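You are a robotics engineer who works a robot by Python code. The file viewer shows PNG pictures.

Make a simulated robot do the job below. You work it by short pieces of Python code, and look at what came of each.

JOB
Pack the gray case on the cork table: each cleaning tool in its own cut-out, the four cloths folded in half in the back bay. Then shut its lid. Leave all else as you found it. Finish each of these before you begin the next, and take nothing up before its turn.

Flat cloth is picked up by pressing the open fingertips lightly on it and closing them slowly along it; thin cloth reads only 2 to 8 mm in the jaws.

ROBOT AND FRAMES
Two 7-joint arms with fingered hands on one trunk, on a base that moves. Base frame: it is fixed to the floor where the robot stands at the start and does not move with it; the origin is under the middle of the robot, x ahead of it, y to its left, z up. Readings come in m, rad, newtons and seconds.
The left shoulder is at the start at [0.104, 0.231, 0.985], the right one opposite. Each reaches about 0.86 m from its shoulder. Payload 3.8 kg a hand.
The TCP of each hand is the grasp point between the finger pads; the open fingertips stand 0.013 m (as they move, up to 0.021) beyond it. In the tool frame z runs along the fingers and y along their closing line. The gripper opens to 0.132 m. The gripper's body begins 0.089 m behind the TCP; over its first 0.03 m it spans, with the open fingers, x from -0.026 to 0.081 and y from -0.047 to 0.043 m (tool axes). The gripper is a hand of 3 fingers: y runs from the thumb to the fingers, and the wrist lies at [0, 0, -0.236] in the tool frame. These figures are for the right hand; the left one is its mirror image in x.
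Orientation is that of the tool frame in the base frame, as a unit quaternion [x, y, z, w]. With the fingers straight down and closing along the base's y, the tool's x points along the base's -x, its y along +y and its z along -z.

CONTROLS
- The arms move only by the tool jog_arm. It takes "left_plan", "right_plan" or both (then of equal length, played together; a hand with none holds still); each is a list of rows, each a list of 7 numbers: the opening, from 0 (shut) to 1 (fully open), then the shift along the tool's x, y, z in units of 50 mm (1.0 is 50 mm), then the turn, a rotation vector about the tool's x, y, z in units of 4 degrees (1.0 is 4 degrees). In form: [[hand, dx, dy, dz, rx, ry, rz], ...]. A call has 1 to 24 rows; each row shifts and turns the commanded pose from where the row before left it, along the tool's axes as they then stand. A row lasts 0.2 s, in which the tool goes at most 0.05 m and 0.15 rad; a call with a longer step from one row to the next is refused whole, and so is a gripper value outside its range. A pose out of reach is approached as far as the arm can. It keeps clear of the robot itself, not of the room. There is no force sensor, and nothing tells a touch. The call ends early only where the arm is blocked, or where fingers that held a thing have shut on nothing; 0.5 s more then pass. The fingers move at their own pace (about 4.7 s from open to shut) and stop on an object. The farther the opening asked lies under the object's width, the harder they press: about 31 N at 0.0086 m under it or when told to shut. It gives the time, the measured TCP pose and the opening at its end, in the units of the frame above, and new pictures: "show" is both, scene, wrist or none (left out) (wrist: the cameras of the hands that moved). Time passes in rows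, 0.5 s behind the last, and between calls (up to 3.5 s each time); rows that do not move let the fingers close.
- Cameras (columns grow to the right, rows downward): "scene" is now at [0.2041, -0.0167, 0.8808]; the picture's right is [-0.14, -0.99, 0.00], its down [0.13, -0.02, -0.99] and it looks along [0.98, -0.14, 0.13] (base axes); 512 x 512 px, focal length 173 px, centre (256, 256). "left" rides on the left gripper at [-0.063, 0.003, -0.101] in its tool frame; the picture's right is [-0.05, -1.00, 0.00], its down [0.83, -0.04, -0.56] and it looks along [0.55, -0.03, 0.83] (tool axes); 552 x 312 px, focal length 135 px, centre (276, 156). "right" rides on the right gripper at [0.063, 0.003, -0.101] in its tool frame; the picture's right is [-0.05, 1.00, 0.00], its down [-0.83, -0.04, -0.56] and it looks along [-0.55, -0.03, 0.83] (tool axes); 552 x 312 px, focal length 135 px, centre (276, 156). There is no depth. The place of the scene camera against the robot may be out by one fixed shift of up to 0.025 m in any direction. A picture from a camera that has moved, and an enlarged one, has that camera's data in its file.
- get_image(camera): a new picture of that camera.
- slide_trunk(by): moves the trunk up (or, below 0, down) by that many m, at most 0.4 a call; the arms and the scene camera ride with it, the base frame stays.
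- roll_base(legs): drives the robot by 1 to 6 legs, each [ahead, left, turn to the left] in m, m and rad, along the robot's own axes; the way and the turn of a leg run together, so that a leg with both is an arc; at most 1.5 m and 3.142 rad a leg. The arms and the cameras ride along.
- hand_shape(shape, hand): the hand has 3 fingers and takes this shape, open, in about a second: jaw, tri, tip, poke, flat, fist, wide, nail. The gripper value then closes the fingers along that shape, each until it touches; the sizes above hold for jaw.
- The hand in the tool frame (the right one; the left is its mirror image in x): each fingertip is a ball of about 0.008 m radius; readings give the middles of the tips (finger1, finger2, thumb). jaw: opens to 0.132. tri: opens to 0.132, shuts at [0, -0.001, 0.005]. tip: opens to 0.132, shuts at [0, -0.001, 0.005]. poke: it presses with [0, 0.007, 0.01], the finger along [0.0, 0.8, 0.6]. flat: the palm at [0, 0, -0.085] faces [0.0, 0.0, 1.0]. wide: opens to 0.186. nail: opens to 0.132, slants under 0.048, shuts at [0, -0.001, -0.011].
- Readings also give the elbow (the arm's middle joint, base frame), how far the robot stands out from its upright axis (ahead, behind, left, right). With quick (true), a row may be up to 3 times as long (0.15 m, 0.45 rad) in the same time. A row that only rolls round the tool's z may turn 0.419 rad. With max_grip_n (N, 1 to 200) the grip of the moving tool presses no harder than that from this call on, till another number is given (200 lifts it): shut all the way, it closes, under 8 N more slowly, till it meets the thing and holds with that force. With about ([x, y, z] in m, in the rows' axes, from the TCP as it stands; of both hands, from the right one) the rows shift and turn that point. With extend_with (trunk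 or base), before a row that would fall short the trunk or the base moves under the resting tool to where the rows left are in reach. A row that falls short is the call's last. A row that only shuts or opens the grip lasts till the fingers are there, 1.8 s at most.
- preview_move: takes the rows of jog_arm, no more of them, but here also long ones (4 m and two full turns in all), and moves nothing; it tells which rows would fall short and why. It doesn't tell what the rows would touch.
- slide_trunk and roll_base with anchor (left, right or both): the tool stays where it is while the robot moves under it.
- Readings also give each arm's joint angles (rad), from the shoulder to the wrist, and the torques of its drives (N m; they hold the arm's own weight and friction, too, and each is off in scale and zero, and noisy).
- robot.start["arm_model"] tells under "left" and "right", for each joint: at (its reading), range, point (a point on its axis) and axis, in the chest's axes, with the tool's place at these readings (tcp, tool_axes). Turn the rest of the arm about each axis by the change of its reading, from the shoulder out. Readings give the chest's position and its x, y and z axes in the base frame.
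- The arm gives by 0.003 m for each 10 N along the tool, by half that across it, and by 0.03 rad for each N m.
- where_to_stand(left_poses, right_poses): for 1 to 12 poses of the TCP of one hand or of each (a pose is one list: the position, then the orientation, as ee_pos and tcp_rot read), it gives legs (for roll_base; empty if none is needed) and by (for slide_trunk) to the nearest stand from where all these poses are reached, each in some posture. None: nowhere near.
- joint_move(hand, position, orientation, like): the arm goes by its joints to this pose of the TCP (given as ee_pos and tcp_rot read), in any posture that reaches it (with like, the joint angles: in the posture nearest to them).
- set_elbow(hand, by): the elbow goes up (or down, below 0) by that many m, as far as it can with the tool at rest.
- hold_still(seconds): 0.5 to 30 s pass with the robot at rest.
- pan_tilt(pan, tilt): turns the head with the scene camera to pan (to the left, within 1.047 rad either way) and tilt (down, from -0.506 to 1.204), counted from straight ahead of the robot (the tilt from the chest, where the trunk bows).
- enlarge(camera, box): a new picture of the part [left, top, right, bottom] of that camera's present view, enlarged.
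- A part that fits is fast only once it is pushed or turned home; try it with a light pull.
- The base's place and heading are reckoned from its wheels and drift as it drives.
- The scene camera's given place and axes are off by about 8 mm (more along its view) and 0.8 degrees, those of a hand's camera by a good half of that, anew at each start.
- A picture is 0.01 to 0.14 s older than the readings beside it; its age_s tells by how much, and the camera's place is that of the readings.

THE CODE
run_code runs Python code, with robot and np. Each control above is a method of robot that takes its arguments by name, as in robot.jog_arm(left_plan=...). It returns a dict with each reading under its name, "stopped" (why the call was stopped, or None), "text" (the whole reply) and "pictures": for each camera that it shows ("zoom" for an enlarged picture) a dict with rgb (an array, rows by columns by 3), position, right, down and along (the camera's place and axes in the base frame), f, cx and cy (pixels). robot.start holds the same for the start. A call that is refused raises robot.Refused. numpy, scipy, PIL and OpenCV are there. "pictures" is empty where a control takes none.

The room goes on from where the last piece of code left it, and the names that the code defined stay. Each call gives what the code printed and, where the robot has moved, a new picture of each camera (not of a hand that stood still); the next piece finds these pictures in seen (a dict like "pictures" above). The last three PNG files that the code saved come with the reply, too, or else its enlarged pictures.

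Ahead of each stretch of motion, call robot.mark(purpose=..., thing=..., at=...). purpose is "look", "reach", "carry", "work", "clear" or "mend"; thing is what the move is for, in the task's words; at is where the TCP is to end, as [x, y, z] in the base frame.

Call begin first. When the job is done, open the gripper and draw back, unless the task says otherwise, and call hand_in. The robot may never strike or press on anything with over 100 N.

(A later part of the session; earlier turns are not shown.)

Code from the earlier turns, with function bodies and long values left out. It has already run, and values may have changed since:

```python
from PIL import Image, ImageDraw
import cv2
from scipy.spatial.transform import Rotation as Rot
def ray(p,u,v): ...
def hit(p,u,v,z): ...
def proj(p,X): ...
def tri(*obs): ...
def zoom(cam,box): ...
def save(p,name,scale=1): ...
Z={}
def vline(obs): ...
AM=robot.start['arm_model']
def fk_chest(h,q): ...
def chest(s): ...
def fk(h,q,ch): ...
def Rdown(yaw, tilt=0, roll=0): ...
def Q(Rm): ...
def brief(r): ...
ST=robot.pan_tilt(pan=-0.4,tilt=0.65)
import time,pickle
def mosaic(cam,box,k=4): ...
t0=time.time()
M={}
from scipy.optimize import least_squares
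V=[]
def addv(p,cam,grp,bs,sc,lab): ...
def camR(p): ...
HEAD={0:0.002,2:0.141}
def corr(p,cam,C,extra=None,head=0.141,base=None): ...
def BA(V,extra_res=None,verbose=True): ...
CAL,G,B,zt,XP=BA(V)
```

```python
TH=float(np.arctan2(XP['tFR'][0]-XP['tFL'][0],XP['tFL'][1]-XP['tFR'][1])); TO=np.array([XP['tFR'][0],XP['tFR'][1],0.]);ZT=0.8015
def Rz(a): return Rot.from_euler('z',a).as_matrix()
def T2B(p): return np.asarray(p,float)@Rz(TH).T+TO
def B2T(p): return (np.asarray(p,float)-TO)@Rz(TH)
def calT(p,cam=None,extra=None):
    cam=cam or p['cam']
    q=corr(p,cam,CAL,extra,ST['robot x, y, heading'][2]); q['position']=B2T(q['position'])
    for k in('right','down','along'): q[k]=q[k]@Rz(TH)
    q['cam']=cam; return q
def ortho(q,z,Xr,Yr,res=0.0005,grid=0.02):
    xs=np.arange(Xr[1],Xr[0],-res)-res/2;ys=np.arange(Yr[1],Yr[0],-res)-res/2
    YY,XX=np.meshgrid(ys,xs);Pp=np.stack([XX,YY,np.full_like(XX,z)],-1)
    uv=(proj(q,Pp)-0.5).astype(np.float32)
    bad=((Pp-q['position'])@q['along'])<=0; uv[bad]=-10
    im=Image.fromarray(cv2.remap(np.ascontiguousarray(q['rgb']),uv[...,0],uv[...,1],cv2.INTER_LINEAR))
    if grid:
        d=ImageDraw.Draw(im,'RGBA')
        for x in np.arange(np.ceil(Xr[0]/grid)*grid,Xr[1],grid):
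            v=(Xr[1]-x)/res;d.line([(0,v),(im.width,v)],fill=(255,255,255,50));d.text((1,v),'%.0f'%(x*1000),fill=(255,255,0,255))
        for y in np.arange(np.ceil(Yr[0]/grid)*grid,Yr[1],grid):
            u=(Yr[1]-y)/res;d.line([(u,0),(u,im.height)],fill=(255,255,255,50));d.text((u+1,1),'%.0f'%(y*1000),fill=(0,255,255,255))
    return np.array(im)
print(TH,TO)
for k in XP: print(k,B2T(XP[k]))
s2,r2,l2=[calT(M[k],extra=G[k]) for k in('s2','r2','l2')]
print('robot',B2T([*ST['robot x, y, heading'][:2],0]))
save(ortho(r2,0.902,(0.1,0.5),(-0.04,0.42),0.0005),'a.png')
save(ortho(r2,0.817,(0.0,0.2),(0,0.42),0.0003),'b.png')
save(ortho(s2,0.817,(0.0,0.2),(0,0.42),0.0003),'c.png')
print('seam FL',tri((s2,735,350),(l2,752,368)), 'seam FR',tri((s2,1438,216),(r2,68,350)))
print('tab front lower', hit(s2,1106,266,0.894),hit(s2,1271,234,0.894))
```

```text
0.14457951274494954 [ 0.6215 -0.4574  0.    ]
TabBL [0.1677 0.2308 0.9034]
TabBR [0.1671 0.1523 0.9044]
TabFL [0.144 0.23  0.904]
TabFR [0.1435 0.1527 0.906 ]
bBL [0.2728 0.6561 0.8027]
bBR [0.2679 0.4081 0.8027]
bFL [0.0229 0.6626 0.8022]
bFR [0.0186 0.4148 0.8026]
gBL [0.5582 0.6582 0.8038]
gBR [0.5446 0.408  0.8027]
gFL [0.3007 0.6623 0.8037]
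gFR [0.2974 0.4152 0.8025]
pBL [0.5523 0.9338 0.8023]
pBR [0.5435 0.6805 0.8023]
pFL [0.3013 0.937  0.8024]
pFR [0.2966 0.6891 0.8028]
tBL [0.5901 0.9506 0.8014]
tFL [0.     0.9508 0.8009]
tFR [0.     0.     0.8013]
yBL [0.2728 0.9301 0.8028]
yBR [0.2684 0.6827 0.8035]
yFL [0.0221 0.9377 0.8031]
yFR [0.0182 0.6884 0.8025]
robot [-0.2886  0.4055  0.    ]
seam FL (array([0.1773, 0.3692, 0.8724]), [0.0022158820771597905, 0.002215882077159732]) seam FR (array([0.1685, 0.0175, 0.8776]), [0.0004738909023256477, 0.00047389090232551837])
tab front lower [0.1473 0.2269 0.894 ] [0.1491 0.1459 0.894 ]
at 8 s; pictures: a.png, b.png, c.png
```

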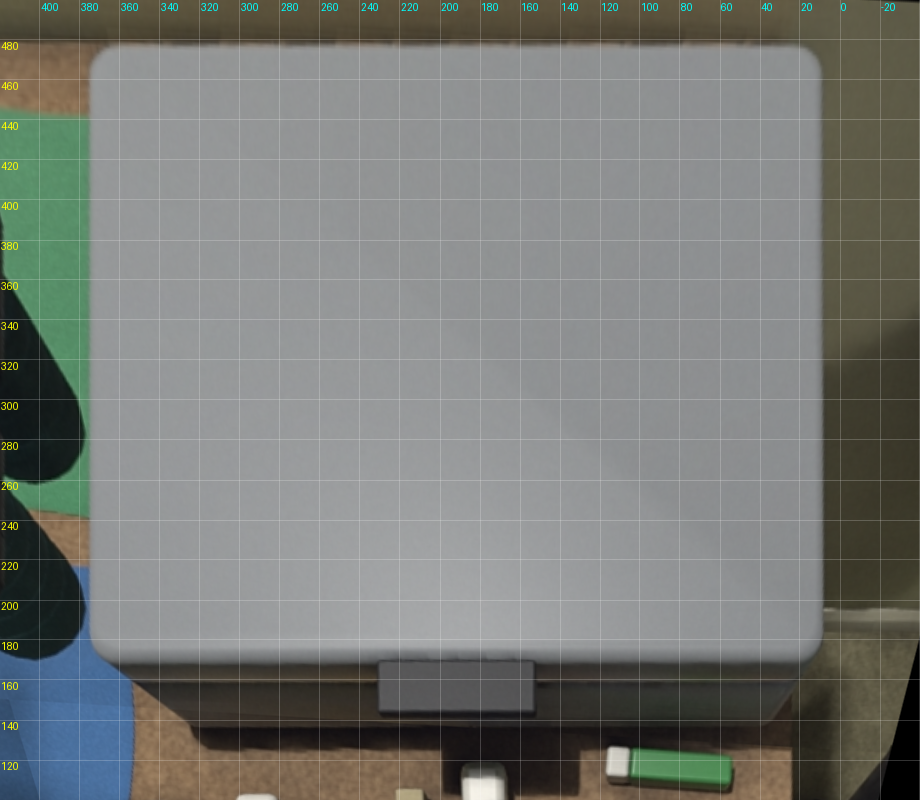

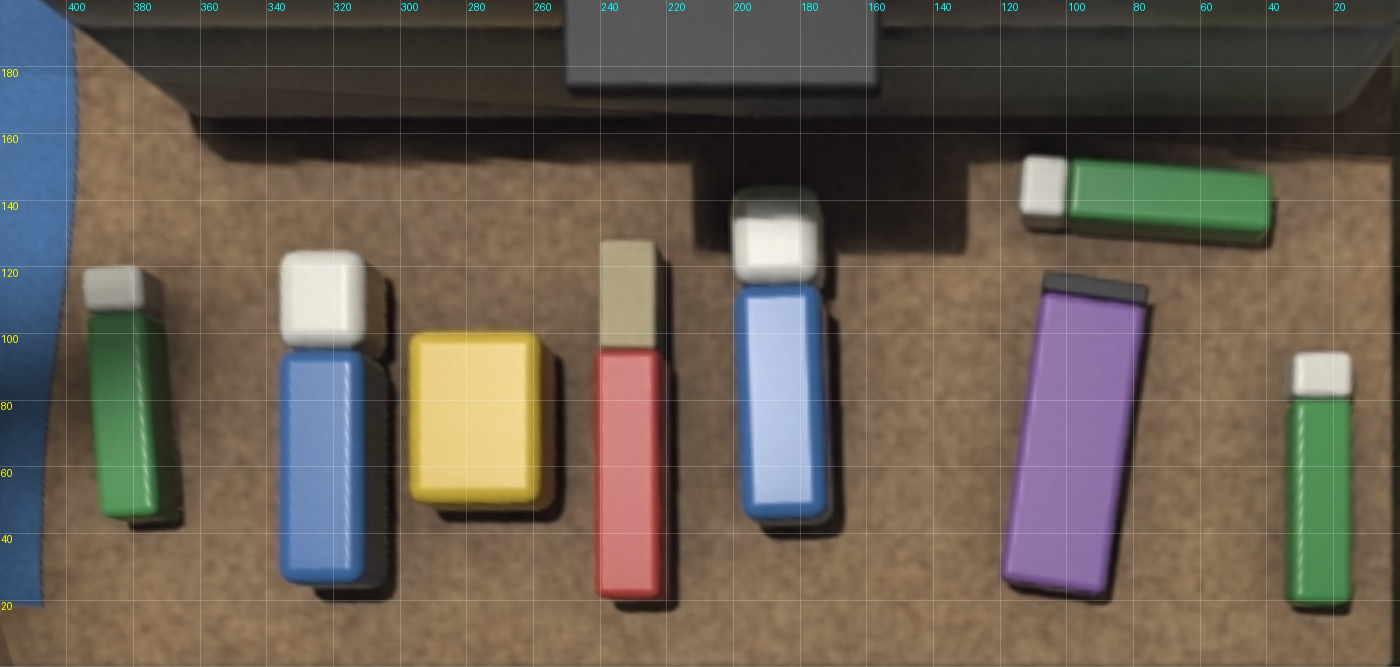

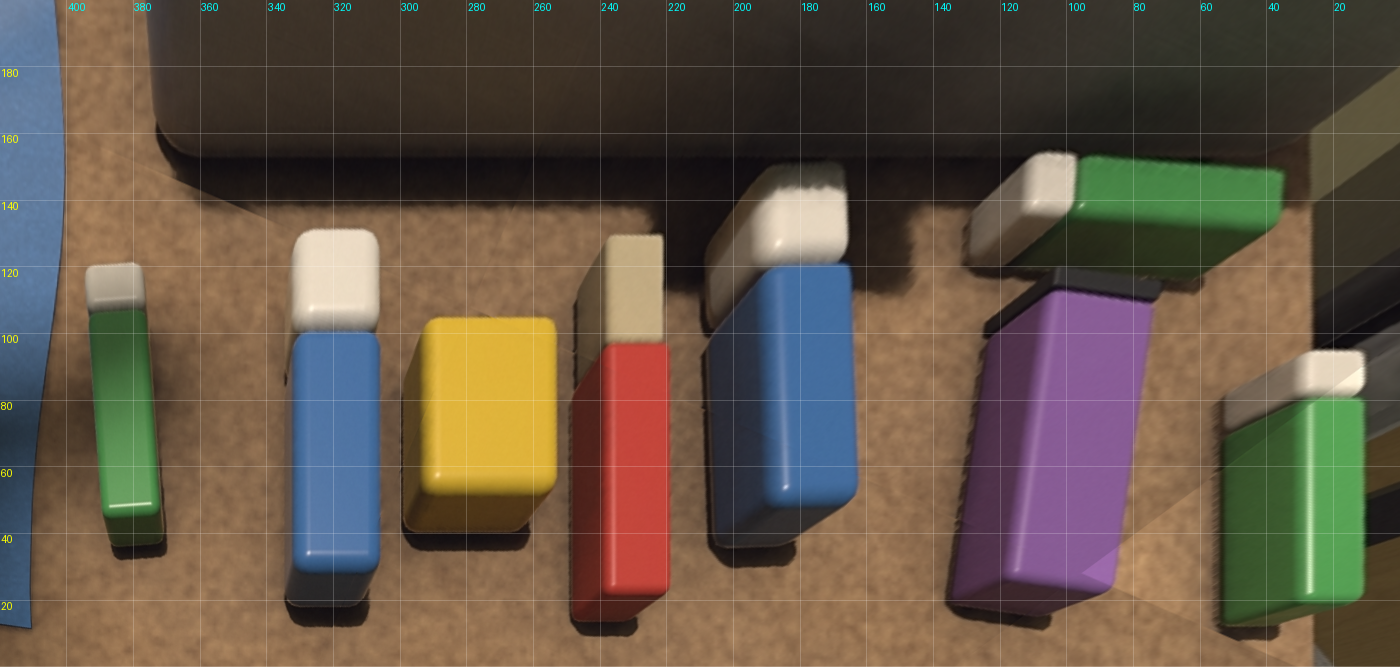

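```python
from scipy.spatial.transform import Slerp
CMD={};OPEN={'left':1.0,'right':1.0}
def meas(h,s=None):
    s=s or ST
    return B2T(s[h+'_ee_pos']),Rz(-TH)@Rot.from_quat(s[h+'_tcp_rot']).as_matrix()
def sync(h=None):
    for k in ([h] if h else ['left','right']): CMD[k]=meas(k)
sync()
def ang(Ra,Rb): return float(np.linalg.norm(Rot.from_matrix(Ra.T@Rb).as_rotvec()))
def seg(a,b,n=None,v=0.045,w=0.13):
    # poses (p,R,open) from a (excluded) to b
    n=n or max(1,int(np.ceil(max(np.linalg.norm(b[0]-a[0])/v,ang(a[1],b[1])/w)-1e-6)))
    rv=Rot.from_matrix(a[1].T@b[1]).as_rotvec()
    return [(a[0]+(b[0]-a[0])*t,a[1]@Rot.from_rotvec(rv*t).as_matrix(),b[2]) for t in np.arange(1,n+1)/n]
def cur(h): return (CMD[h][0].copy(),CMD[h][1].copy(),OPEN[h])
def W(p,Rm,o): return (np.array(p,float),Rm,o)
def curve(a,wps,v=0.045,w=0.13,n=None,blend=0.04,ease=True):
    # flowing path through way points, corners rounded, eased at both ends
    P=[a]+list(wps);dense=[a]
    for i in range(1,len(P)): dense+=seg(P[i-1],P[i],v=0.002,w=0.002*w/v)
    pos=np.array([d[0] for d in dense]);q=Rot.from_matrix(np.array([d[1] for d in dense])).as_quat()
    for i in range(1,len(q)):
        if q[i]@q[i-1]<0:q[i]*=-1
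    k=int(blend/0.002/2);N=len(pos)
    if k>0 and len(P)>2:
        p2=pos.copy();q2=q.copy()
        for i in range(N):
            kk=min(k,i,N-1-i);p2[i]=pos[i-kk:i+kk+1].mean(0);q2[i]=q[i-kk:i+kk+1].mean(0)
        pos,q=p2,q2/np.linalg.norm(q2,axis=1)[:,None]
    Rs=Rot.from_quat(q)
    ds=np.maximum(np.linalg.norm(np.diff(pos,axis=0),axis=1)/v,(Rs[:-1].inv()*Rs[1:]).magnitude()/w)+1e-9
    S=np.concatenate([[0],np.cumsum(ds)]);L=S[-1]
    m=n or max(1,int(np.ceil(L+(1.0 if ease and L>1.5 else 0)-1e-6)))
    st=np.ones(m)
    if ease and m>2: st[0]=st[-1]=0.5
    ts=np.minimum(np.cumsum(st)/st.sum()*L,L);sl=Slerp(S,Rs);out=[]
    for t in ts:
        i=min(np.searchsorted(S,t),N-1)
        out.append((np.array([np.interp(t,S,pos[:,j]) for j in range(3)]),sl(t).as_matrix(),dense[max(i,1)][2]))
    return out
def rows(a,poses):
    p,Rm=a[0],a[1];out=[]
    for pp,RR,o in poses:
        out.append([float(o)]+[float(x) for x in Rm.T@(pp-p)/0.05]+[float(x) for x in Rot.from_matrix(Rm.T@RR).as_rotvec()/np.radians(4)]);p,Rm=pp,RR
    return out
def status(h):
    p,Rm=meas(h);print(h,'T',p,'err mm',((p-CMD[h][0])*1000).round(1),'ang %.3f'%ang(Rm,CMD[h][1]),'open',ST[h+'_opening'],'q',ST[h+'_joint angles'],'elb',B2T(ST[h+'_elbow']).round(3))
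def play(right=None,left=None,**kw):
    global ST
    pl={h:list(x) for h,x in(('right',right),('left',left)) if x}
    n=max(len(x) for x in pl.values())
    for h in pl: pl[h]+= [pl[h][-1]]*(n-len(pl[h]))
    nch=int(np.ceil(n/24));sz=int(np.ceil(n/nch))
    for i in range(0,n,sz):
        ST=robot.jog_arm(**{h+'_plan':rows(cur(h),x[i:i+sz]) for h,x in pl.items()},**kw)
        for h,x in pl.items():
            e=x[i:i+sz][-1];CMD[h]=(e[0].copy(),e[1].copy());OPEN[h]=e[2]
        if ST['stopped']:
            print('STOPPED',ST['stopped'])
            for h in pl: status(h)
            for h in pl: sync(h)
            return False
    print('t',ST['t'])
    for h in pl: status(h)
    return True
def preview(right=None,left=None):
    pl={h:list(x) for h,x in(('right',right),('left',left)) if x}
    n=max(len(x) for x in pl.values())
    for h in pl:
        pl[h]+= [pl[h][-1]]*(n-len(pl[h]))
        if n>24: pl[h]=[pl[h][int(i)] for i in np.linspace(0,n-1,24).round()]
    r=robot.preview_move(**{h+'_plan':rows(cur(h),x) for h,x in pl.items()});print(r['text']);return r
def mark(purpose,thing,p): robot.mark(purpose=purpose,thing=thing,at=[float(x) for x in T2B(p)])
def chestT(s=None):
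    c,C=chest(s or ST);return B2T(c),Rz(-TH)@C
def ik(h,p,Rm,q0,ch=None,it=60):
    ch=ch or chestT();q=np.array(q0,float);rg=np.array(AM[h]['range'])
    for _ in range(it):
        pp,RR,pts,axs=fk(h,q,ch);e=np.concatenate([p-pp,0.2*Rot.from_matrix(Rm@RR.T).as_rotvec()])
        J=np.vstack([np.cross(axs,pp-pts).T,0.2*axs.T])
        mid=rg.mean(1);half=(rg[:,1]-rg[:,0])/2;g=-((q-mid)/half)**7*0.05
        Ji=J.T@np.linalg.inv(J@J.T+1e-4*np.eye(6))
        dq=Ji@e+(np.eye(7)-Ji@J)@g
        q=np.clip(q+dq*min(1,0.3/np.abs(dq).max()),rg[:,0],rg[:,1])
        if np.linalg.norm(e)<1e-5 and _>8:break
    return q,np.linalg.norm(e),pts
def sim(h,poses,ch=None,q=None,every=3):
    q=np.array(ST[h+'_joint angles']) if q is None else q
    for i,(p,Rm,o) in enumerate(poses):
        q,e,pts=ik(h,p,Rm,q,ch,it=15)
        if every and (i%every==0 or i==len(poses)-1 or e>0.002): print(i,p.round(3),'e %.4f'%e,q.round(2),'elb',pts[3].round(2),'wr',pts[5].round(2))
    return q
def Rhand(yaw,pitch,spin):
    # fingers point along heading yaw, pitch below level; spin 0: tool y to the left, -90deg: fingers on top/far side
    return Rz(yaw)@Rot.from_euler('y',-(np.pi/2-pitch)).as_matrix()@Rz(spin)@np.diag([-1.,1,-1])
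D=np.radians
for spin in(-90,90):
    Rh=Rhand(D(10),D(15),D(spin));print(Rh)
    tipl=np.array([0,-0.058 if spin<0 else 0.058,0.007])
    p=np.array([0.155,0.19,0.882])-Rh@tipl
    path=curve(cur('right'),[W(p+[-0.03,0,0.0],Rh,0.75)])
    print(spin,len(path));sim('right',path);preview(right=path)
```

```text
[[-0.1736  0.2549  0.9513]
 [ 0.9848  0.0449  0.1677]
 [-0.      0.9659 -0.2588]]
-90 16
0 [0.059 0.136 1.217] e 0.0000 [ 2.09  1.53 -1.13  1.93  2.18 -1.91 -0.51] elb [-0.11 -0.09  1.32] wr [0.05 0.13 1.45]
3 [0.074 0.147 1.16 ] e 0.0000 [ 1.98  1.75 -1.19  2.19  2.08 -1.47 -0.34] elb [-0.17 -0.12  1.3 ] wr [0.02 0.1  1.38]
6 [0.09  0.159 1.102] e 0.0000 [ 1.81  1.93 -1.26  2.45  1.82 -0.99 -0.06] elb [-0.22 -0.14  1.29] wr [-0.02  0.08  1.3 ]
7 [0.095 0.163 1.083] e 0.0058 [ 1.74  1.97 -1.3   2.51  1.64 -0.84  0.11] elb [-0.23 -0.14  1.28] wr [-0.03  0.08  1.27]
8 [0.1   0.167 1.064] e 0.0439 [ 1.64  1.99 -1.33  2.51  1.37 -0.7   0.35] elb [-0.24 -0.14  1.28] wr [-0.03  0.07  1.24]
9 [0.105 0.17  1.045] e 0.0800 [ 1.54  1.99 -1.37  2.51  0.98 -0.62  0.7 ] elb [-0.24 -0.14  1.28] wr [-0.03  0.06  1.21]
10 [0.11  0.174 1.026] e 0.1086 [ 1.44  1.96 -1.43  2.51  0.52 -0.63  1.1 ] elb [-0.23 -0.14  1.27] wr [-0.03  0.05  1.17]
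11 [0.115 0.178 1.007] e 0.1217 [ 1.34  1.88 -1.49  2.51  0.13 -0.75  1.43] elb [-0.21 -0.15  1.26] wr [-0.03  0.06  1.13]
12 [0.12  0.182 0.988] e 0.1129 [ 1.22  1.75 -1.53  2.51 -0.16 -0.93  1.63] elb [-0.17 -0.15  1.23] wr [-0.04  0.07  1.08]
13 [0.125 0.186 0.969] e 0.0847 [ 1.11  1.59 -1.54  2.51 -0.36 -1.11  1.75] elb [-0.14 -0.14  1.19] wr [-0.05  0.1   1.04]
14 [0.131 0.19  0.949] e 0.0461 [ 1.    1.43 -1.53  2.51 -0.52 -1.26  1.82] elb [-0.12 -0.13  1.14] wr [-0.07  0.13  1.  ]
15 [0.133 0.191 0.94 ] e 0.0254 [ 0.94  1.36 -1.52  2.51 -0.58 -1.32  1.84] elb [-0.11 -0.12  1.11] wr [-0.08  0.15  0.99]
right hand would fall short: row 9, 10, 11, 12, 13, 14, 15, 16 (row 9: joint 4 at its end (1 is at the shoulder); short by 0.018 m and 0.105 rad; the last pose is in reach with the trunk moved by -0.4 m; with extend_with the robot looks for a place from which the rows are in reach)
right fingertips at the last pose, as now bent (base frame): [[0.744, -0.23, 1.01], [0.752, -0.252, 1.01], [0.711, -0.253, 0.866]]
[[ 0.1736 -0.2549  0.9513]
 [-0.9848 -0.0449  0.1677]
 [-0.     -0.9659 -0.2588]]
90 17
0 [0.059 0.136 1.218] e 0.0000 [ 2.12  1.49 -1.15  1.94  2.16 -1.95 -0.57] elb [-0.1  -0.08  1.33] wr [0.05 0.14 1.45]
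3 [0.073 0.147 1.164] e 0.0000 [ 2.19  1.51 -1.31  2.23  1.91 -1.75 -0.7 ] elb [-0.11 -0.09  1.33] wr [0.01 0.18 1.39]
6 [0.088 0.157 1.11 ] e 0.0004 [ 2.14  1.5  -1.41  2.51  1.54 -1.61 -0.73] elb [-0.1  -0.08  1.33] wr [-0.03  0.21  1.31]
7 [0.092 0.161 1.092] e 0.0314 [ 2.1   1.48 -1.45  2.51  1.38 -1.59 -0.72] elb [-0.09 -0.08  1.32] wr [-0.02  0.21  1.29]
8 [0.097 0.165 1.074] e 0.0628 [ 2.05  1.47 -1.51  2.51  1.19 -1.58 -0.72] elb [-0.09 -0.08  1.31] wr [-0.01  0.2   1.26]
9 [0.102 0.168 1.056] e 0.0941 [ 1.99  1.47 -1.59  2.51  0.97 -1.59 -0.73] elb [-0.08 -0.09  1.3 ] wr [-0.    0.2   1.23]
10 [0.107 0.172 1.038] e 0.1222 [ 1.93  1.45 -1.69  2.51  0.72 -1.61 -0.75] elb [-0.08 -0.09  1.29] wr [0.   0.19 1.19]
11 [0.112 0.175 1.02 ] e 0.1396 [ 1.86  1.43 -1.81  2.51  0.44 -1.63 -0.78] elb [-0.07 -0.09  1.27] wr [-0.    0.18  1.15]
12 [0.116 0.179 1.003] e 0.1373 [ 1.78  1.39 -1.93  2.51  0.17 -1.65 -0.84] elb [-0.06 -0.09  1.25] wr [-0.01  0.17  1.1 ]
13 [0.121 0.182 0.985] e 0.1148 [ 1.68  1.35 -2.02  2.51 -0.09 -1.63 -0.9 ] elb [-0.05 -0.09  1.23] wr [-0.03  0.16  1.06]
14 [0.126 0.186 0.967] e 0.0803 [ 1.57  1.32 -2.07  2.51 -0.32 -1.59 -0.97] elb [-0.05 -0.09  1.2 ] wr [-0.05  0.15  1.03]
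15 [0.131 0.19  0.949] e 0.0411 [ 1.46  1.3  -2.07  2.51 -0.52 -1.53 -1.04] elb [-0.05 -0.09  1.18] wr [-0.07  0.15  1.  ]
16 [0.133 0.191 0.94 ] e 0.0212 [ 1.37  1.31 -2.03  2.51 -0.61 -1.47 -1.08] elb [-0.06 -0.1   1.16] wr [-0.08  0.15  0.99]
right hand would fall short: row 8, 9, 10, 11, 12, 13, 14, 15, 16, 17 (row 8: joint 4 at its end (1 is at the shoulder); short by 0.018 m and 0.122 rad; the last pose is in reach with the trunk moved by -0.4 m; with extend_with the robot looks for a place from which the rows are in reach)
right fingertips at the last pose, as now bent (base frame): [[0.715, -0.264, 0.867], [0.708, -0.242, 0.867], [0.747, -0.241, 1.011]]
at 8 s; pictures: scene
```

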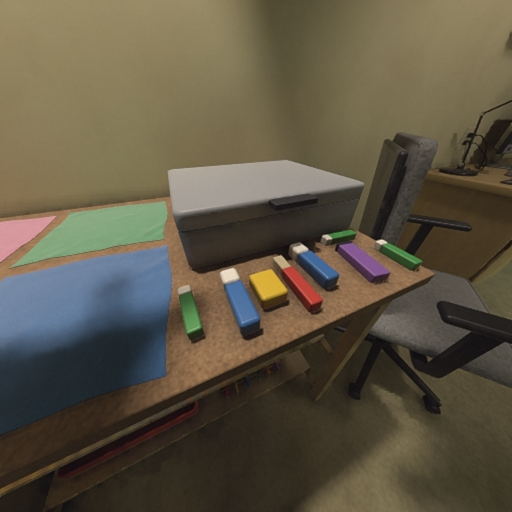

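```python
HINGE=np.array([0.479,0.0,0.875])
def lidpt(u,w,th,Y=0.19):
    # u: distance from the hinge toward the front, w: height over the seam (lid shut)
    return np.array([HINGE[0]-u*np.cos(th)+w*np.sin(th),Y,HINGE[2]+u*np.sin(th)+w*np.cos(th)])
Rh=Rhand(D(40),D(6),D(-90))
thumb=np.array([0,-0.042,0.012])
pre=np.array([0.122,0.165,0.880])-Rh@thumb
path=curve(cur('right'),[W([0.11,0.10,1.03],Rhand(D(40),D(50),D(-65)),0.5),W(pre,Rh,0.5)],blend=0.12)
print(len(path));q=sim('right',path);preview(right=path)
def Rarc(t): 
    f=np.clip((np.degrees(t)-25)/65,0,1);return Rhand(D(40-32*f),D(6+6*f),D(-90))
arc=[W(lidpt(0.3225,0.011,t)-Rarc(t)@thumb,Rarc(t),0.5) for t in D(np.arange(0,101,5))]
sim('right',arc,q=q);preview(right=path[1::2]+arc[::2])
```

```text
15
0 [0.061 0.132 1.212] e 0.0000 [ 2.07  1.54 -1.12  1.94  2.18 -1.9  -0.53] elb [-0.11 -0.09  1.32] wr [0.05 0.12 1.45]
3 [0.084 0.116 1.125] e 0.0000 [ 1.84  1.86 -1.2   2.19  2.06 -1.35 -0.56] elb [-0.2  -0.13  1.29] wr [0.03 0.06 1.35]
6 [0.106 0.105 1.041] e 0.0000 [ 1.6   2.05 -1.42  2.35  1.91 -0.69 -0.59] elb [-0.26 -0.14  1.28] wr [-0.    0.01  1.23]
9 [0.112 0.123 0.989] e 0.0001 [ 1.68  2.03 -1.94  2.38  2.28 -0.1  -1.09] elb [-0.26 -0.15  1.27] wr [-0.03 -0.01  1.12]
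10 [0.113 0.131 0.975] e 0.0880 [ 2.42  2.12 -2.57  2.36  2.59 -0.07 -1.52] elb [-0.27 -0.15  1.23] wr [-0.03 -0.01  1.13]
11 [0.114 0.139 0.96 ] e 0.1747 [ 2.55  2.31 -2.57  2.39  2.62 -0.08 -1.67] elb [-0.31 -0.15  1.19] wr [-0.04 -0.01  1.15]
12 [0.115 0.148 0.945] e 0.2198 [ 2.6   2.51 -2.57  2.39  2.6  -0.12 -1.76] elb [-0.34 -0.13  1.13] wr [-0.06 -0.03  1.14]
13 [0.116 0.156 0.93 ] e 0.2729 [ 2.67  2.57 -2.57  2.42  2.63 -0.13 -1.92] elb [-0.34 -0.13  1.11] wr [-0.06 -0.02  1.14]
14 [0.116 0.16  0.923] e 0.3057 [ 2.71  2.57 -2.57  2.45  2.69 -0.13 -2.07] elb [-0.34 -0.13  1.11] wr [-0.06 -0.01  1.15]
right hand would fall short: row 11, 12, 13, 14, 15 (row 11: joint 3, 5 at its end (1 is at the shoulder); short by 0.006 m and 0.035 rad; another posture of the arm reaches the last pose; with extend_with the robot looks for a place from which the rows are in reach)
right fingertips at the last pose, as now bent (base frame): [[0.713, -0.265, 0.996], [0.731, -0.281, 0.996], [0.711, -0.285, 0.848]]
0 [0.151 0.185 0.929] e 0.3592 [ 2.8   2.57 -2.57  2.51  2.6   0.02 -2.02] elb [-0.32 -0.13  1.1 ] wr [-0.07  0.01  1.17]
1 [0.153 0.185 0.957] e 0.3216 [ 2.8   2.57 -2.57  2.5   2.55  0.02 -1.84] elb [-0.32 -0.13  1.1 ] wr [-0.07  0.01  1.17]
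2 [0.158 0.185 0.985] e 0.2866 [ 2.8   2.57 -2.57  2.48  2.51  0.02 -1.66] elb [-0.32 -0.13  1.1 ] wr [-0.06  0.    1.17]
3 [0.165 0.185 1.012] e 0.2637 [ 2.81  2.53 -2.57  2.47  2.44  0.04 -1.47] elb [-0.31 -0.14  1.11] wr [-0.06  0.    1.18]
4 [0.174 0.185 1.039] e 0.2532 [ 2.85  2.42 -2.57  2.47  2.28  0.09 -1.21] elb [-0.29 -0.14  1.14] wr [-0.05  0.02  1.2 ]
5 [0.186 0.185 1.064] e 0.0878 [ 2.21  1.7  -2.57  2.33  1.77  0.65 -0.29] elb [-0.18 -0.13  1.29] wr [-0.    0.05  1.13]
6 [0.199 0.186 1.089] e 0.0000 [ 2.06  1.75 -2.29  2.33  1.97  0.5  -0.41] elb [-0.17 -0.13  1.28] wr [0.01 0.04 1.12]
9 [0.253 0.187 1.154] e 0.0001 [ 2.17  1.7  -2.12  2.27  2.67  0.41 -0.87] elb [-0.15 -0.12  1.3 ] wr [0.05 0.07 1.19]
12 [0.323 0.188 1.203] e 0.0013 [ 2.55  1.42 -2.45  2.06  2.86  0.45 -0.75] elb [-0.11 -0.06  1.37] wr [0.11 0.1  1.24]
13 [0.348 0.188 1.215] e 0.0022 [ 2.62  1.3  -2.53  1.97  2.86  0.46 -0.62] elb [-0.1  -0.03  1.39] wr [0.13 0.11 1.26]
14 [0.375 0.189 1.225] e 0.0155 [ 2.64  1.18 -2.57  1.87  2.86  0.44 -0.52] elb [-0.08 -0.    1.41] wr [0.15 0.12 1.27]
15 [0.402 0.189 1.233] e 0.0401 [ 2.63  1.07 -2.57  1.76  2.86  0.42 -0.44] elb [-0.07  0.03  1.42] wr [0.18 0.14 1.29]
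16 [0.43  0.189 1.238] e 0.0648 [ 2.62  0.97 -2.57  1.65  2.86  0.4  -0.36] elb [-0.05  0.06  1.42] wr [0.2  0.16 1.3 ]
17 [0.459 0.189 1.241] e 0.0904 [ 2.6   0.87 -2.57  1.53  2.86  0.36 -0.27] elb [-0.04  0.08  1.42] wr [0.22 0.19 1.31]
18 [0.487 0.19  1.241] e 0.1176 [ 2.57  0.77 -2.57  1.4   2.86  0.32 -0.18] elb [-0.02  0.11  1.42] wr [0.24 0.21 1.31]
19 [0.515 0.19  1.239] e 0.0839 [ 2.46  0.72 -2.57  1.22  2.86  0.23 -0.1 ] elb [0.   0.12 1.39] wr [0.28 0.2  1.31]
20 [0.543 0.19  1.234] e 0.0406 [ 2.34  0.68 -2.57  1.01  2.85  0.13 -0.04] elb [0.02 0.13 1.36] wr [0.31 0.18 1.29]
right hand would fall short: row 6, 7, 8, 9, 10, 11, 12, 13, 16, 17, 18 (row 6: joint 3, 5 at its end (1 is at the shoulder); short by 0.023 m and 0.157 rad; another posture of the arm reaches the last pose; with extend_with the robot looks for a place from which the rows are in reach)
right fingertips at the last pose, as now bent (base frame): [[1.147, -0.174, 1.305], [1.154, -0.197, 1.305], [1.12, -0.194, 1.16]]
at 8 s; pictures: scene
```

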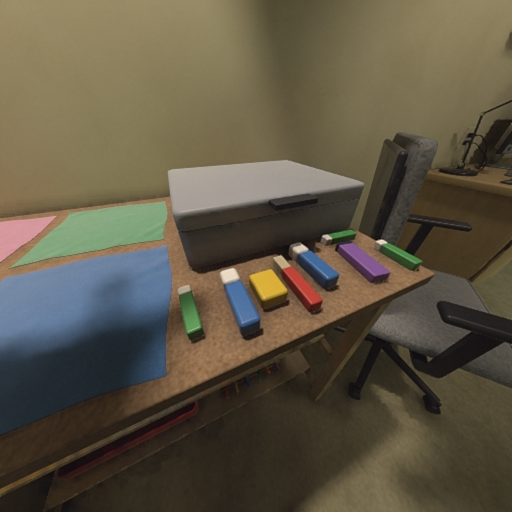

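```python
rng=np.random.default_rng(0)
def margin(h,q):
    rg=np.array(AM[h]['range']);return float(np.min(np.minimum(q-rg[:,0],rg[:,1]-q)))
def iksols(h,p,Rm,n=40,ch=None):
    rg=np.array(AM[h]['range']);out=[]
    for _ in range(n):
        q,e,pts=ik(h,p,Rm,rng.uniform(rg[:,0],rg[:,1]),ch,it=40)
        if e<1e-3: out.append((q,pts))
    return out
q0=np.array(ST['right_joint angles'])
for spin in(-90,90):
    Rh=Rhand(D(35),D(6),D(spin));tl=np.array([0,-0.042 if spin<0 else 0.042,0.012])
    pre=np.array([0.122,0.165,0.880])-Rh@tl
    sols=iksols('right',pre,Rh,40)
    sols.sort(key=lambda s:s[1][3][2])
    print('spin',spin)
    for q,pts in sols: print(q.round(2),'elb',pts[3].round(2),'m %.2f'%margin('right',q),'d %.2f'%np.abs(q-q0).max())
```

```text
spin -90
[-0.06  0.01  0.48  2.25 -1.78  1.14  2.12] elb [-0.33  0.14  0.85] m 0.26 d 3.96
[ 0.12 -0.25  0.73  2.26  1.26 -1.46 -1.11] elb [-0.28  0.22  0.85] m 0.15 d 1.93
[ 0.13 -0.25  0.74  2.26 -1.88  1.47  2.03] elb [-0.28  0.22  0.85] m 0.15 d 4.07
[ 0.13 -0.26  0.74  2.26  1.26 -1.47 -1.11] elb [-0.27  0.23  0.85] m 0.14 d 1.92
[ 0.23 -0.34  0.87  2.26  1.21 -1.59 -1.15] elb [-0.25  0.25  0.85] m 0.06 d 1.91
[-0.23  0.72  0.04  2.24  1.62 -0.36 -0.93] elb [-0.37 -0.05  0.94] m 0.28 d 2.28
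[-0.23  0.81 -0.01  2.24 -1.46  0.26  2.19] elb [-0.36 -0.07  0.96] m 0.28 d 3.65
[-0.23  0.81 -0.01  2.24 -1.46  0.26  2.19] elb [-0.36 -0.07  0.96] m 0.28 d 3.65
[-0.22  1.01 -0.13  2.24  2.39 -0.05 -1.58] elb [-0.34 -0.11  1.  ] m 0.27 d 2.27
[-0.22  1.02 -0.14  2.24 -0.51  0.05  1.32] elb [-0.34 -0.11  1.  ] m 0.27 d 2.69
[-0.21  1.03 -0.15  2.24 -0.39  0.04  1.21] elb [-0.34 -0.11  1.  ] m 0.27 d 2.57
[-0.21  1.06 -0.17  2.24 -2.65 -0.05 -2.8 ] elb [-0.33 -0.12  1.01] m 0.20 d 4.83
[ 0.35  1.57 -1.02  2.27  1.62  0.66 -0.57] elb [-0.21 -0.16  1.14] m 0.24 d 2.66
[ 0.41  1.58 -1.09  2.27  1.63  0.68 -0.57] elb [-0.21 -0.16  1.14] m 0.24 d 2.68
[ 0.75  1.61 -1.5   2.28 -1.5  -0.8   2.58] elb [-0.18 -0.15  1.16] m 0.24 d 3.68
[ 0.86  1.61 -1.62  2.28 -1.49 -0.84  2.59] elb [-0.17 -0.15  1.17] m 0.24 d 3.68
[ 0.88  1.61 -1.65  2.28 -1.49 -0.84  2.59] elb [-0.17 -0.15  1.17] m 0.24 d 3.68
[ 1.46  1.51 -2.35  2.26  1.69  1.08 -0.52] elb [-0.11 -0.13  1.2 ] m 0.21 d 3.09
[ 1.5   1.49 -2.41  2.26  1.69  1.11 -0.52] elb [-0.1  -0.12  1.21] m 0.16 d 3.12
spin 90
[ 0.01 -0.12  0.58  2.25  1.32 -1.29  2.08] elb [-0.31  0.18  0.84] m 0.26 d 2.60
[ 0.09 -0.22  0.69  2.26  1.27 -1.42  2.05] elb [-0.29  0.21  0.85] m 0.18 d 2.56
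[ 0.11 -0.24  0.72  2.26 -1.88  1.44 -1.1 ] elb [-0.28  0.22  0.85] m 0.16 d 4.06
[ 0.15 -0.28  0.77  2.26 -1.89  1.5  -1.12] elb [-0.27  0.23  0.85] m 0.12 d 4.08
[ 0.24 -0.35  0.88  2.26  1.21 -1.6   1.98] elb [-0.25  0.25  0.85] m 0.05 d 2.50
[-0.14  0.21  0.33  2.24 -1.71  0.9  -0.97] elb [-0.36  0.08  0.86] m 0.27 d 3.90
[-0.22  0.56  0.13  2.24 -1.59  0.52 -0.92] elb [-0.37 -0.02  0.91] m 0.27 d 3.78
[-0.22  1.   -0.12  2.24 -0.9   0.06 -1.44] elb [-0.34 -0.11  1.  ] m 0.27 d 3.08
[-0.22  1.01 -0.13  2.24  2.36 -0.06  1.59] elb [-0.34 -0.11  1.  ] m 0.27 d 2.27
[-0.22  1.01 -0.14  2.24  2.48 -0.05  1.48] elb [-0.34 -0.11  1.  ] m 0.27 d 2.27
[-0.21  1.07 -0.18  2.24  0.61  0.05 -2.92] elb [-0.33 -0.12  1.01] m 0.08 d 2.40
[-0.21  1.07 -0.18  2.24 -2.49 -0.05  0.18] elb [-0.33 -0.12  1.01] m 0.27 d 4.67
[-0.21  1.07 -0.18  2.24 -2.45 -0.05  0.15] elb [-0.33 -0.12  1.01] m 0.27 d 4.63
[-0.07  1.36 -0.46  2.25  1.53  0.36  2.57] elb [-0.28 -0.15  1.08] m 0.26 d 3.09
[ 0.27  1.55 -0.92  2.27  1.62  0.62  2.57] elb [-0.22 -0.16  1.13] m 0.25 d 3.08
[ 0.4   1.58 -1.08  2.27 -1.51 -0.68 -0.57] elb [-0.21 -0.16  1.14] m 0.24 d 3.70
[ 0.64  1.61 -1.36  2.28 -1.5  -0.76 -0.56] elb [-0.19 -0.16  1.16] m 0.24 d 3.68
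[ 0.76  1.61 -1.5   2.28 -1.5  -0.8  -0.56] elb [-0.18 -0.15  1.16] m 0.24 d 3.68
[ 0.92  1.61 -1.69  2.28  1.65  0.86  2.59] elb [-0.17 -0.15  1.17] m 0.24 d 3.11
[ 1.29  1.56 -2.15  2.27 -1.47 -1.   -0.54] elb [-0.13 -0.14  1.19] m 0.25 d 3.66
[ 1.34  1.55 -2.2   2.27 -1.47 -1.02 -0.53] elb [-0.13 -0.13  1.2 ] m 0.25 d 3.65
[ 1.34  1.55 -2.21  2.27 -1.47 -1.02 -0.53] elb [-0.13 -0.13  1.2 ] m 0.25 d 3.65
[ 1.34  1.55 -2.21  2.27 -1.47 -1.02 -0.53] elb [-0.13 -0.13  1.2 ] m 0.25 d 3.65
[ 1.35  1.55 -2.21  2.27 -1.47 -1.02 -0.53] elb [-0.13 -0.13  1.2 ] m 0.25 d 3.65
at 8 s; pictures: none, as the robot has not moved
```

```python
Rh=Rhand(D(35),D(8),D(-90))
pre=np.array([0.112,0.160,0.882])-Rh@thumb
for like in([-0.2,0.5,0.15,2.24,1.55,-0.6,-0.93],[0.35,1.57,-1.02,2.27,1.62,0.66,-0.57]):
    q1,e,pts=ik('right',pre,Rh,like,it=9);print('goal',q1.round(2),e)
    for t in np.linspace(0,1,11):
        p,Rm,pts,_=fk('right',q0+(q1-q0)*t,chestT());print(p.round(3),'thumb',(p+Rm@[0,-0.075,0.004]).round(3),'elb',pts[3].round(2),'wr',pts[5].round(2))
    def Rarc(t): 
        f=np.clip((np.degrees(t)-25)/65,0,1);return Rhand(D(35-27*f),D(8+6*f),D(-90))
    arc=[W(lidpt(0.3225,0.011,t)-Rarc(t)@thumb,Rarc(t),0.5) for t in D(np.arange(0,101,5))]
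    sim('right',arc,q=q1,every=2)
```

```text
goal [-0.24  0.53  0.18  2.28  1.48 -0.6  -0.86] 5.689896006314336e-06
[0.057 0.134 1.227] thumb [0.057 0.059 1.223] elb [-0.09 -0.08  1.32] wr [0.06 0.13 1.46]
[0.083 0.177 1.172] thumb [0.09  0.103 1.16 ] elb [-0.06 -0.08  1.29] wr [0.09 0.15 1.41]
[0.095 0.22  1.118] thumb [0.108 0.149 1.096] elb [-0.04 -0.07  1.24] wr [0.11 0.16 1.35]
[0.097 0.262 1.071] thumb [0.112 0.197 1.036] elb [-0.03 -0.07  1.18] wr [0.12 0.17 1.29]
[0.095 0.298 1.036] thumb [0.109 0.242 0.989] elb [-0.03 -0.07  1.12] wr [0.12 0.16 1.23]
[0.093 0.325 1.012] thumb [0.103 0.278 0.954] elb [-0.06 -0.07  1.05] wr [0.11 0.15 1.17]
[0.096 0.335 0.998] thumb [0.102 0.301 0.931] elb [-0.1  -0.07  1.  ] wr [0.09 0.13 1.12]
[0.106 0.326 0.986] thumb [0.107 0.303 0.915] elb [-0.16 -0.06  0.95] wr [0.06 0.11 1.07]
[0.117 0.292 0.972] thumb [0.115 0.28  0.898] elb [-0.22 -0.05  0.92] wr [0.03 0.08 1.02]
[0.121 0.234 0.951] thumb [0.117 0.229 0.876] elb [-0.3  -0.03  0.9 ] wr [-0.02  0.05  0.99]
[0.107 0.157 0.925] thumb [0.102 0.153 0.85 ] elb [-0.38 -0.01  0.91] wr [-0.08  0.02  0.96]
0 [0.152 0.187 0.929] e 0.0000 [-0.07  0.53  0.08  2.23  1.25 -0.59 -0.65] elb [-0.33 -0.    0.89] wr [-0.04  0.05  0.96]
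2 [0.158 0.187 0.985] e 0.0000 [ 0.01  0.55  0.16  2.33  1.13 -0.72 -0.4 ] elb [-0.3  -0.01  0.89] wr [-0.03  0.05  1.02]
4 [0.175 0.187 1.039] e 0.0000 [ 0.15  0.6   0.22  2.37  1.07 -0.85 -0.21] elb [-0.25 -0.02  0.9 ] wr [-0.02  0.05  1.07]
6 [0.2   0.187 1.089] e 0.0000 [ 0.34  0.65  0.23  2.37  0.99 -0.98 -0.01] elb [-0.19 -0.03  0.91] wr [0.   0.06 1.12]
8 [0.235 0.188 1.134] e 0.0000 [ 0.54  0.68  0.19  2.32  0.87 -1.11  0.15] elb [-0.13 -0.03  0.94] wr [0.03 0.08 1.17]
10 [0.276 0.188 1.173] e 0.0000 [ 0.74  0.71  0.12  2.21  0.78 -1.2   0.25] elb [-0.07 -0.02  0.97] wr [0.06 0.09 1.21]
12 [0.324 0.189 1.203] e 0.0000 [ 0.92  0.71  0.04  2.05  0.69 -1.24  0.29] elb [-0.03 -0.01  1.01] wr [0.11 0.11 1.25]
14 [0.376 0.189 1.225] e 0.0000 [ 1.08  0.69 -0.04  1.85  0.61 -1.23  0.3 ] elb [0.   0.01 1.04] wr [0.15 0.12 1.28]
16 [0.432 0.19  1.238] e 0.0000 [ 1.23  0.65 -0.11  1.61  0.52 -1.17  0.3 ] elb [0.03 0.04 1.07] wr [0.21 0.14 1.29]
18 [0.489 0.19  1.241] e 0.0000 [ 1.36  0.59 -0.16  1.33  0.44 -1.07  0.29] elb [0.05 0.07 1.1 ] wr [0.26 0.16 1.3 ]
20 [0.544 0.19  1.234] e 0.0000 [ 1.5   0.54 -0.19  0.96  0.47 -0.87  0.17] elb [0.07 0.1  1.14] wr [0.32 0.16 1.29]
goal [ 0.34  1.62 -1.02  2.31  1.65  0.65 -0.58] 9.074466515641105e-06
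[0.057 0.134 1.227] thumb [0.057 0.059 1.223] elb [-0.09 -0.08  1.32] wr [0.06 0.13 1.46]
[0.093 0.163 1.171] thumb [0.09  0.09  1.155] elb [-0.09 -0.09  1.3 ] wr [0.09 0.12 1.4 ]
[0.123 0.187 1.119] thumb [0.116 0.118 1.091] elb [-0.09 -0.1   1.27] wr [0.11 0.11 1.34]
[0.146 0.205 1.072] thumb [0.136 0.141 1.033] elb [-0.1  -0.11  1.25] wr [0.11 0.1  1.28]
[0.162 0.216 1.03 ] thumb [0.149 0.16  0.982] elb [-0.11 -0.12  1.22] wr [0.11 0.08 1.22]
[0.171 0.222 0.994] thumb [0.156 0.173 0.938] elb [-0.12 -0.13  1.2 ] wr [0.1  0.07 1.16]
[0.172 0.221 0.964] thumb [0.157 0.181 0.902] elb [-0.14 -0.14  1.19] wr [0.08 0.06 1.11]
[0.165 0.214 0.943] thumb [0.151 0.184 0.876] elb [-0.15 -0.15  1.17] wr [0.04 0.05 1.06]
[0.152 0.201 0.929] thumb [0.14  0.18  0.858] elb [-0.17 -0.15  1.16] wr [0.01 0.04 1.02]
[0.132 0.181 0.924] thumb [0.123 0.17  0.85 ] elb [-0.2  -0.16  1.16] wr [-0.04  0.03  0.98]
[0.107 0.157 0.925] thumb [0.102 0.153 0.85 ] elb [-0.22 -0.16  1.15] wr [-0.08  0.02  0.96]
0 [0.152 0.187 0.929] e 0.0000 [ 0.46  1.48 -0.98  2.26  1.89  0.53 -0.78] elb [-0.19 -0.15  1.12] wr [-0.04  0.05  0.96]
2 [0.158 0.187 0.985] e 0.0000 [ 0.54  1.61 -0.94  2.36  2.08  0.51 -0.82] elb [-0.19 -0.16  1.16] wr [-0.03  0.05  1.02]
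4 [0.175 0.187 1.039] e 0.0000 [ 0.68  1.72 -0.92  2.4   2.26  0.45 -0.84] elb [-0.19 -0.15  1.2 ] wr [-0.02  0.05  1.07]
6 [0.2   0.187 1.089] e 0.0001 [ 0.96  1.76 -1.01  2.4   2.6   0.41 -1.  ] elb [-0.18 -0.15  1.23] wr [0.   0.06 1.12]
8 [0.235 0.188 1.134] e 0.0133 [ 1.66  1.75 -1.59  2.36  2.86  0.45 -1.16] elb [-0.16 -0.14  1.26] wr [0.03 0.08 1.17]
9 [0.255 0.188 1.154] e 0.0161 [ 2.17  1.69 -2.08  2.3   2.86  0.47 -1.08] elb [-0.15 -0.12  1.3 ] wr [0.05 0.08 1.19]
10 [0.276 0.188 1.173] e 0.0078 [ 2.49  1.57 -2.4   2.23  2.86  0.49 -0.91] elb [-0.13 -0.1   1.34] wr [0.06 0.09 1.21]
11 [0.299 0.188 1.189] e 0.0054 [ 2.63  1.44 -2.54  2.15  2.86  0.49 -0.77] elb [-0.12 -0.07  1.37] wr [0.08 0.1  1.23]
12 [0.324 0.189 1.203] e 0.0228 [ 2.67  1.33 -2.57  2.06  2.86  0.48 -0.67] elb [-0.11 -0.04  1.39] wr [0.11 0.11 1.26]
13 [0.35  0.189 1.215] e 0.0449 [ 2.69  1.23 -2.57  1.97  2.86  0.46 -0.58] elb [-0.1  -0.01  1.41] wr [0.13 0.13 1.28]
14 [0.376 0.189 1.225] e 0.0641 [ 2.69  1.12 -2.57  1.87  2.86  0.44 -0.5 ] elb [-0.08  0.01  1.42] wr [0.15 0.15 1.29]
15 [0.404 0.189 1.233] e 0.0817 [ 2.68  1.03 -2.57  1.76  2.86  0.4  -0.41] elb [-0.07  0.04  1.43] wr [0.17 0.16 1.31]
16 [0.432 0.19  1.238] e 0.0983 [ 2.66  0.93 -2.57  1.64  2.86  0.36 -0.32] elb [-0.06  0.07  1.43] wr [0.2  0.18 1.32]
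17 [0.46  0.19  1.241] e 0.1147 [ 2.63  0.84 -2.57  1.52  2.86  0.31 -0.22] elb [-0.04  0.1   1.43] wr [0.22 0.2  1.32]
18 [0.489 0.19  1.241] e 0.1303 [ 2.58  0.75 -2.57  1.38  2.86  0.25 -0.12] elb [-0.02  0.12  1.42] wr [0.24 0.22 1.33]
19 [0.517 0.19  1.239] e 0.0884 [ 2.47  0.71 -2.57  1.19  2.86  0.16 -0.05] elb [0.   0.13 1.39] wr [0.28 0.2  1.32]
20 [0.544 0.19  1.234] e 0.0436 [ 2.34  0.67 -2.57  0.97  2.73  0.06  0.09] elb [0.03 0.13 1.36] wr [0.31 0.18 1.3 ]
at 8 s; pictures: none, as the robot has not moved
```

```python
def jmove(h,p,Rm,like):
    global ST
    ST=robot.joint_move(hand=h,position=[float(x) for x in T2B(p)],orientation=Q(Rz(TH)@Rm),like=[float(x) for x in like])
    CMD[h]=(np.array(p,float),Rm.copy());print('t',ST['t'],ST['stopped']);status(h)
pre=np.array([0.105,0.145,0.940])
q1,e,pts=ik('right',pre,Rh,[-0.24,0.66,0.08,2.28,1.5,-0.47,-0.86],it=9);print('goal',q1.round(2),e)
for t in np.linspace(0,1,11):
    p,Rm,pts,_=fk('right',q0+(q1-q0)*t,chestT());print(p.round(3),'thumb',(p+Rm@[0,-0.075,0.004]).round(3))
mark('reach','lid of the gray case',pre)
jmove('right',pre,Rh,q1)
```

```text
goal [-0.27  0.69  0.17  2.29  1.55 -0.48 -0.82] 6.138718634125016e-06
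[0.057 0.134 1.227] thumb [0.057 0.059 1.223]
[0.082 0.175 1.172] thumb [0.088 0.101 1.159]
[0.095 0.215 1.119] thumb [0.105 0.145 1.095]
[0.099 0.254 1.073] thumb [0.11  0.189 1.037]
[0.098 0.287 1.038] thumb [0.108 0.23  0.99 ]
[0.098 0.309 1.014] thumb [0.104 0.263 0.956]
[0.101 0.317 0.999] thumb [0.103 0.283 0.932]
[0.109 0.306 0.987] thumb [0.107 0.283 0.915]
[0.117 0.273 0.974] thumb [0.112 0.26  0.9  ]
[0.119 0.218 0.958] thumb [0.113 0.212 0.883]
[0.105 0.145 0.94 ] thumb [0.1   0.141 0.865]
t 12.7 None
right T [0.1053 0.1442 0.9398] err mm [ 0.3 -0.8 -0.2] ang 0.005 open 0.1318 q [-0.272, 0.695, 0.166, 2.295, 1.55, -0.469, -0.808] elb [-0.378 -0.049  0.94 ]
at 13 s; pictures: scene, right
```

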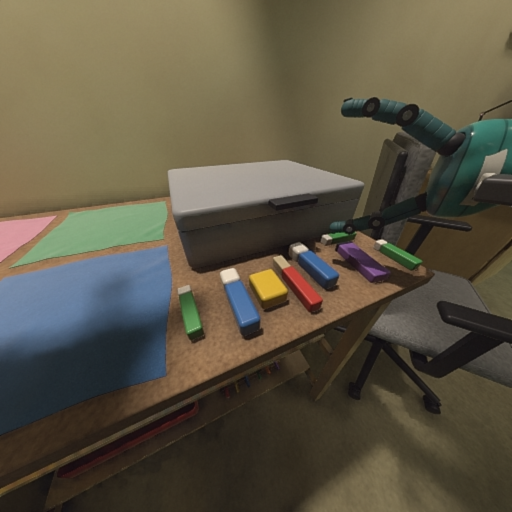

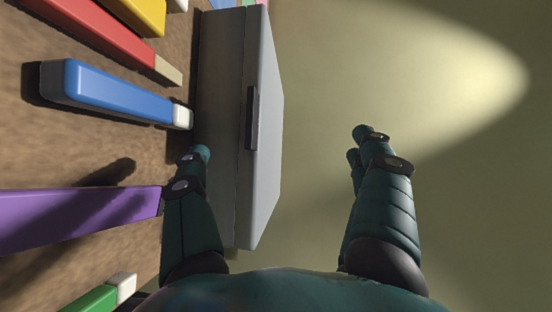

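```python
def tips(h,s=None):
    s=s or ST;p,Rm=meas(h,s);return p+np.array(s[h+'_fingertips'])@Rm.T
def overlay(q,pts=(),balls=(),lines=(),sc=1):
    im=Image.fromarray(q['rgb'].astype(np.uint8))
    if sc!=1: im=im.resize((int(im.width*sc),int(im.height*sc)),Image.LANCZOS)
    d=ImageDraw.Draw(im)
    for X in pts:
        u,v=proj(q,X)*sc;d.line([(u-5,v),(u+5,v)],fill=(255,0,0));d.line([(u,v-5),(u,v+5)],fill=(255,0,0))
    for X in balls:
        n=X-q['position'];n/=np.linalg.norm(n);a=np.cross(n,[0.3,0.5,0.8]);a/=np.linalg.norm(a);b=np.cross(n,a)
        c=proj(q,np.array([X+0.008*(a*np.cos(t)+b*np.sin(t)) for t in np.linspace(0,6.284,30)]))*sc
        d.line([tuple(x) for x in c],fill=(255,255,0))
    for ln in lines:
        ln=np.array(ln,float)
        if ((ln-q['position'])@q['along']).min()>0.005: d.line([tuple(x) for x in proj(q,ln)*sc],fill=(255,0,255))
    return np.array(im)
M['s3']=mosaic('scene',[256,80,512,272],4);M['r3']=mosaic('right',[130,60,406,216],4)
s3,r3=calT(M['s3']),calT(M['r3'])
tab=[B2T(XP[k]) for k in('TabFL','TabFR','TabBR','TabBL','TabFL')]
save(overlay(s3,balls=tips('right'),lines=[tab]),'a.png');save(overlay(r3,balls=tips('right'),lines=[tab]),'b.png')
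```

```text
at 13 s; pictures: a.png, b.png
```

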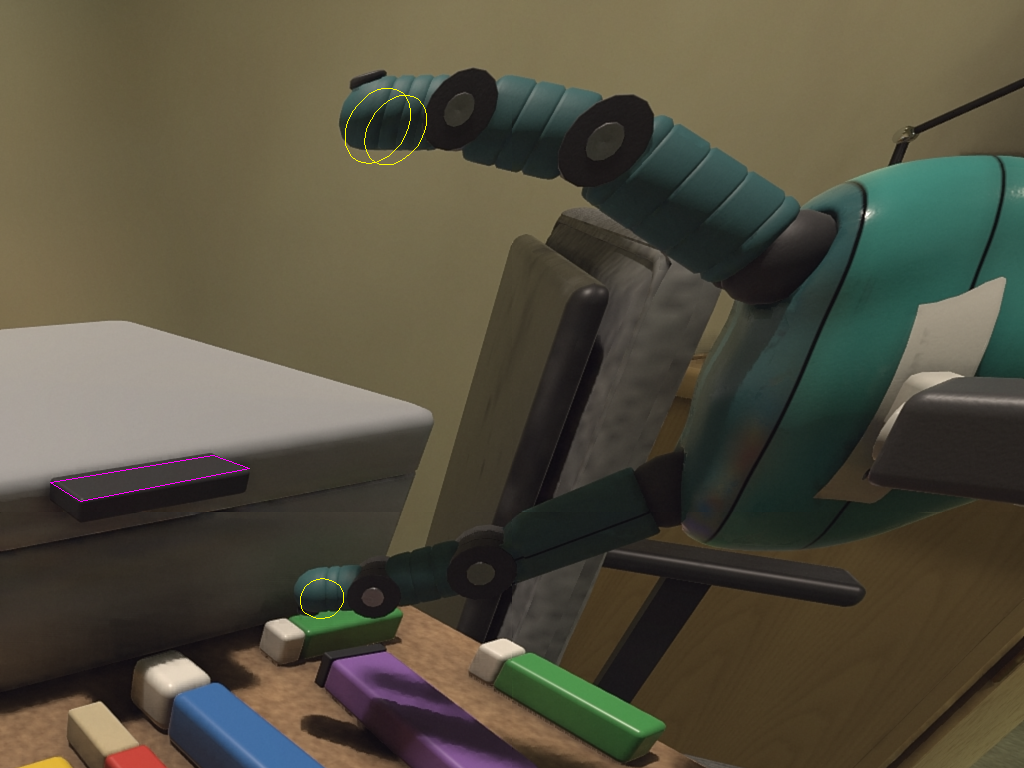

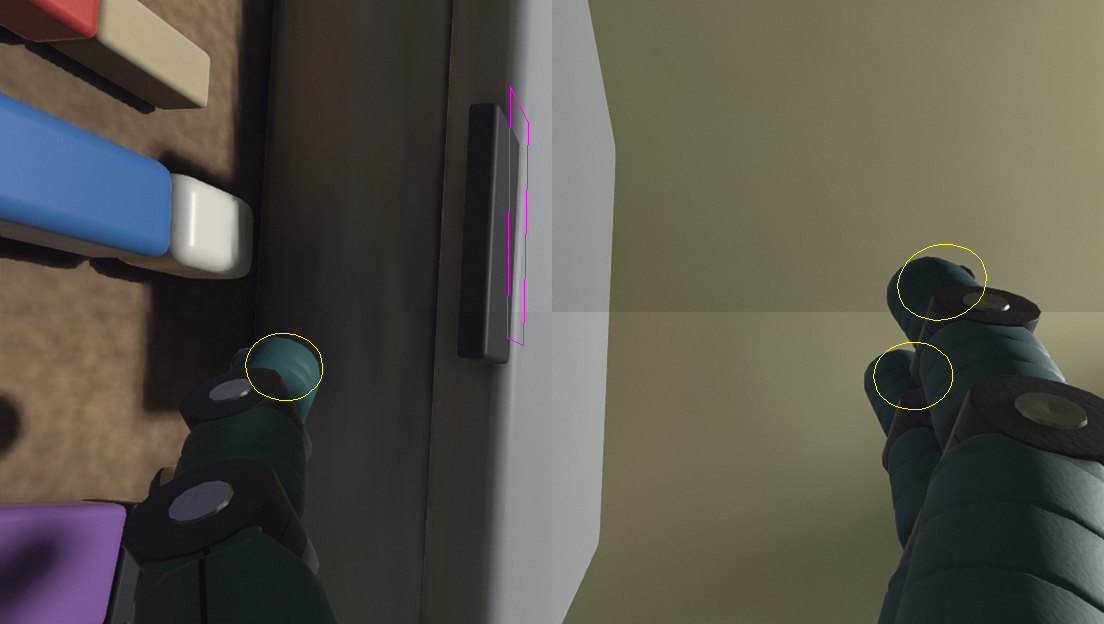

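```python
tgt=np.array([0.153,0.19,0.878])-Rh@thumb
mark('reach','lid of the gray case',tgt)
play(right=curve(cur('right'),[W(tgt,Rh,0.5)],n=10))
print(ST['right_fingertips'],tips('right'))
M['s4']=mosaic('scene',[256,128,384,256],4);M['r4']=mosaic('right',[170,100,308,256],4)
s4,r4=calT(M['s4']),calT(M['r4'])
save(overlay(s4,balls=tips('right'),lines=[tab],sc=2),'a.png');save(overlay(r4,balls=tips('right'),lines=[tab],sc=1.5),'b.png')
```

```text
t 15.0
right T [0.1481 0.1867 0.9212] err mm [ 0.1  0.1 -0.1] ang 0.003 open 0.0659 q [-0.091, 0.611, 0.016, 2.218, 1.258, -0.48, -0.627] elb [-0.328 -0.026  0.905]
[[0.0118, 0.0398, 0.0052], [-0.0118, 0.0397, 0.0049], [-0.0005, -0.042, 0.0043]] [[0.1502 0.2024 0.9599]
 [0.1635 0.1829 0.9598]
 [0.147  0.1854 0.879 ]]
at 15 s; pictures: scene, right, a.png, b.png
```

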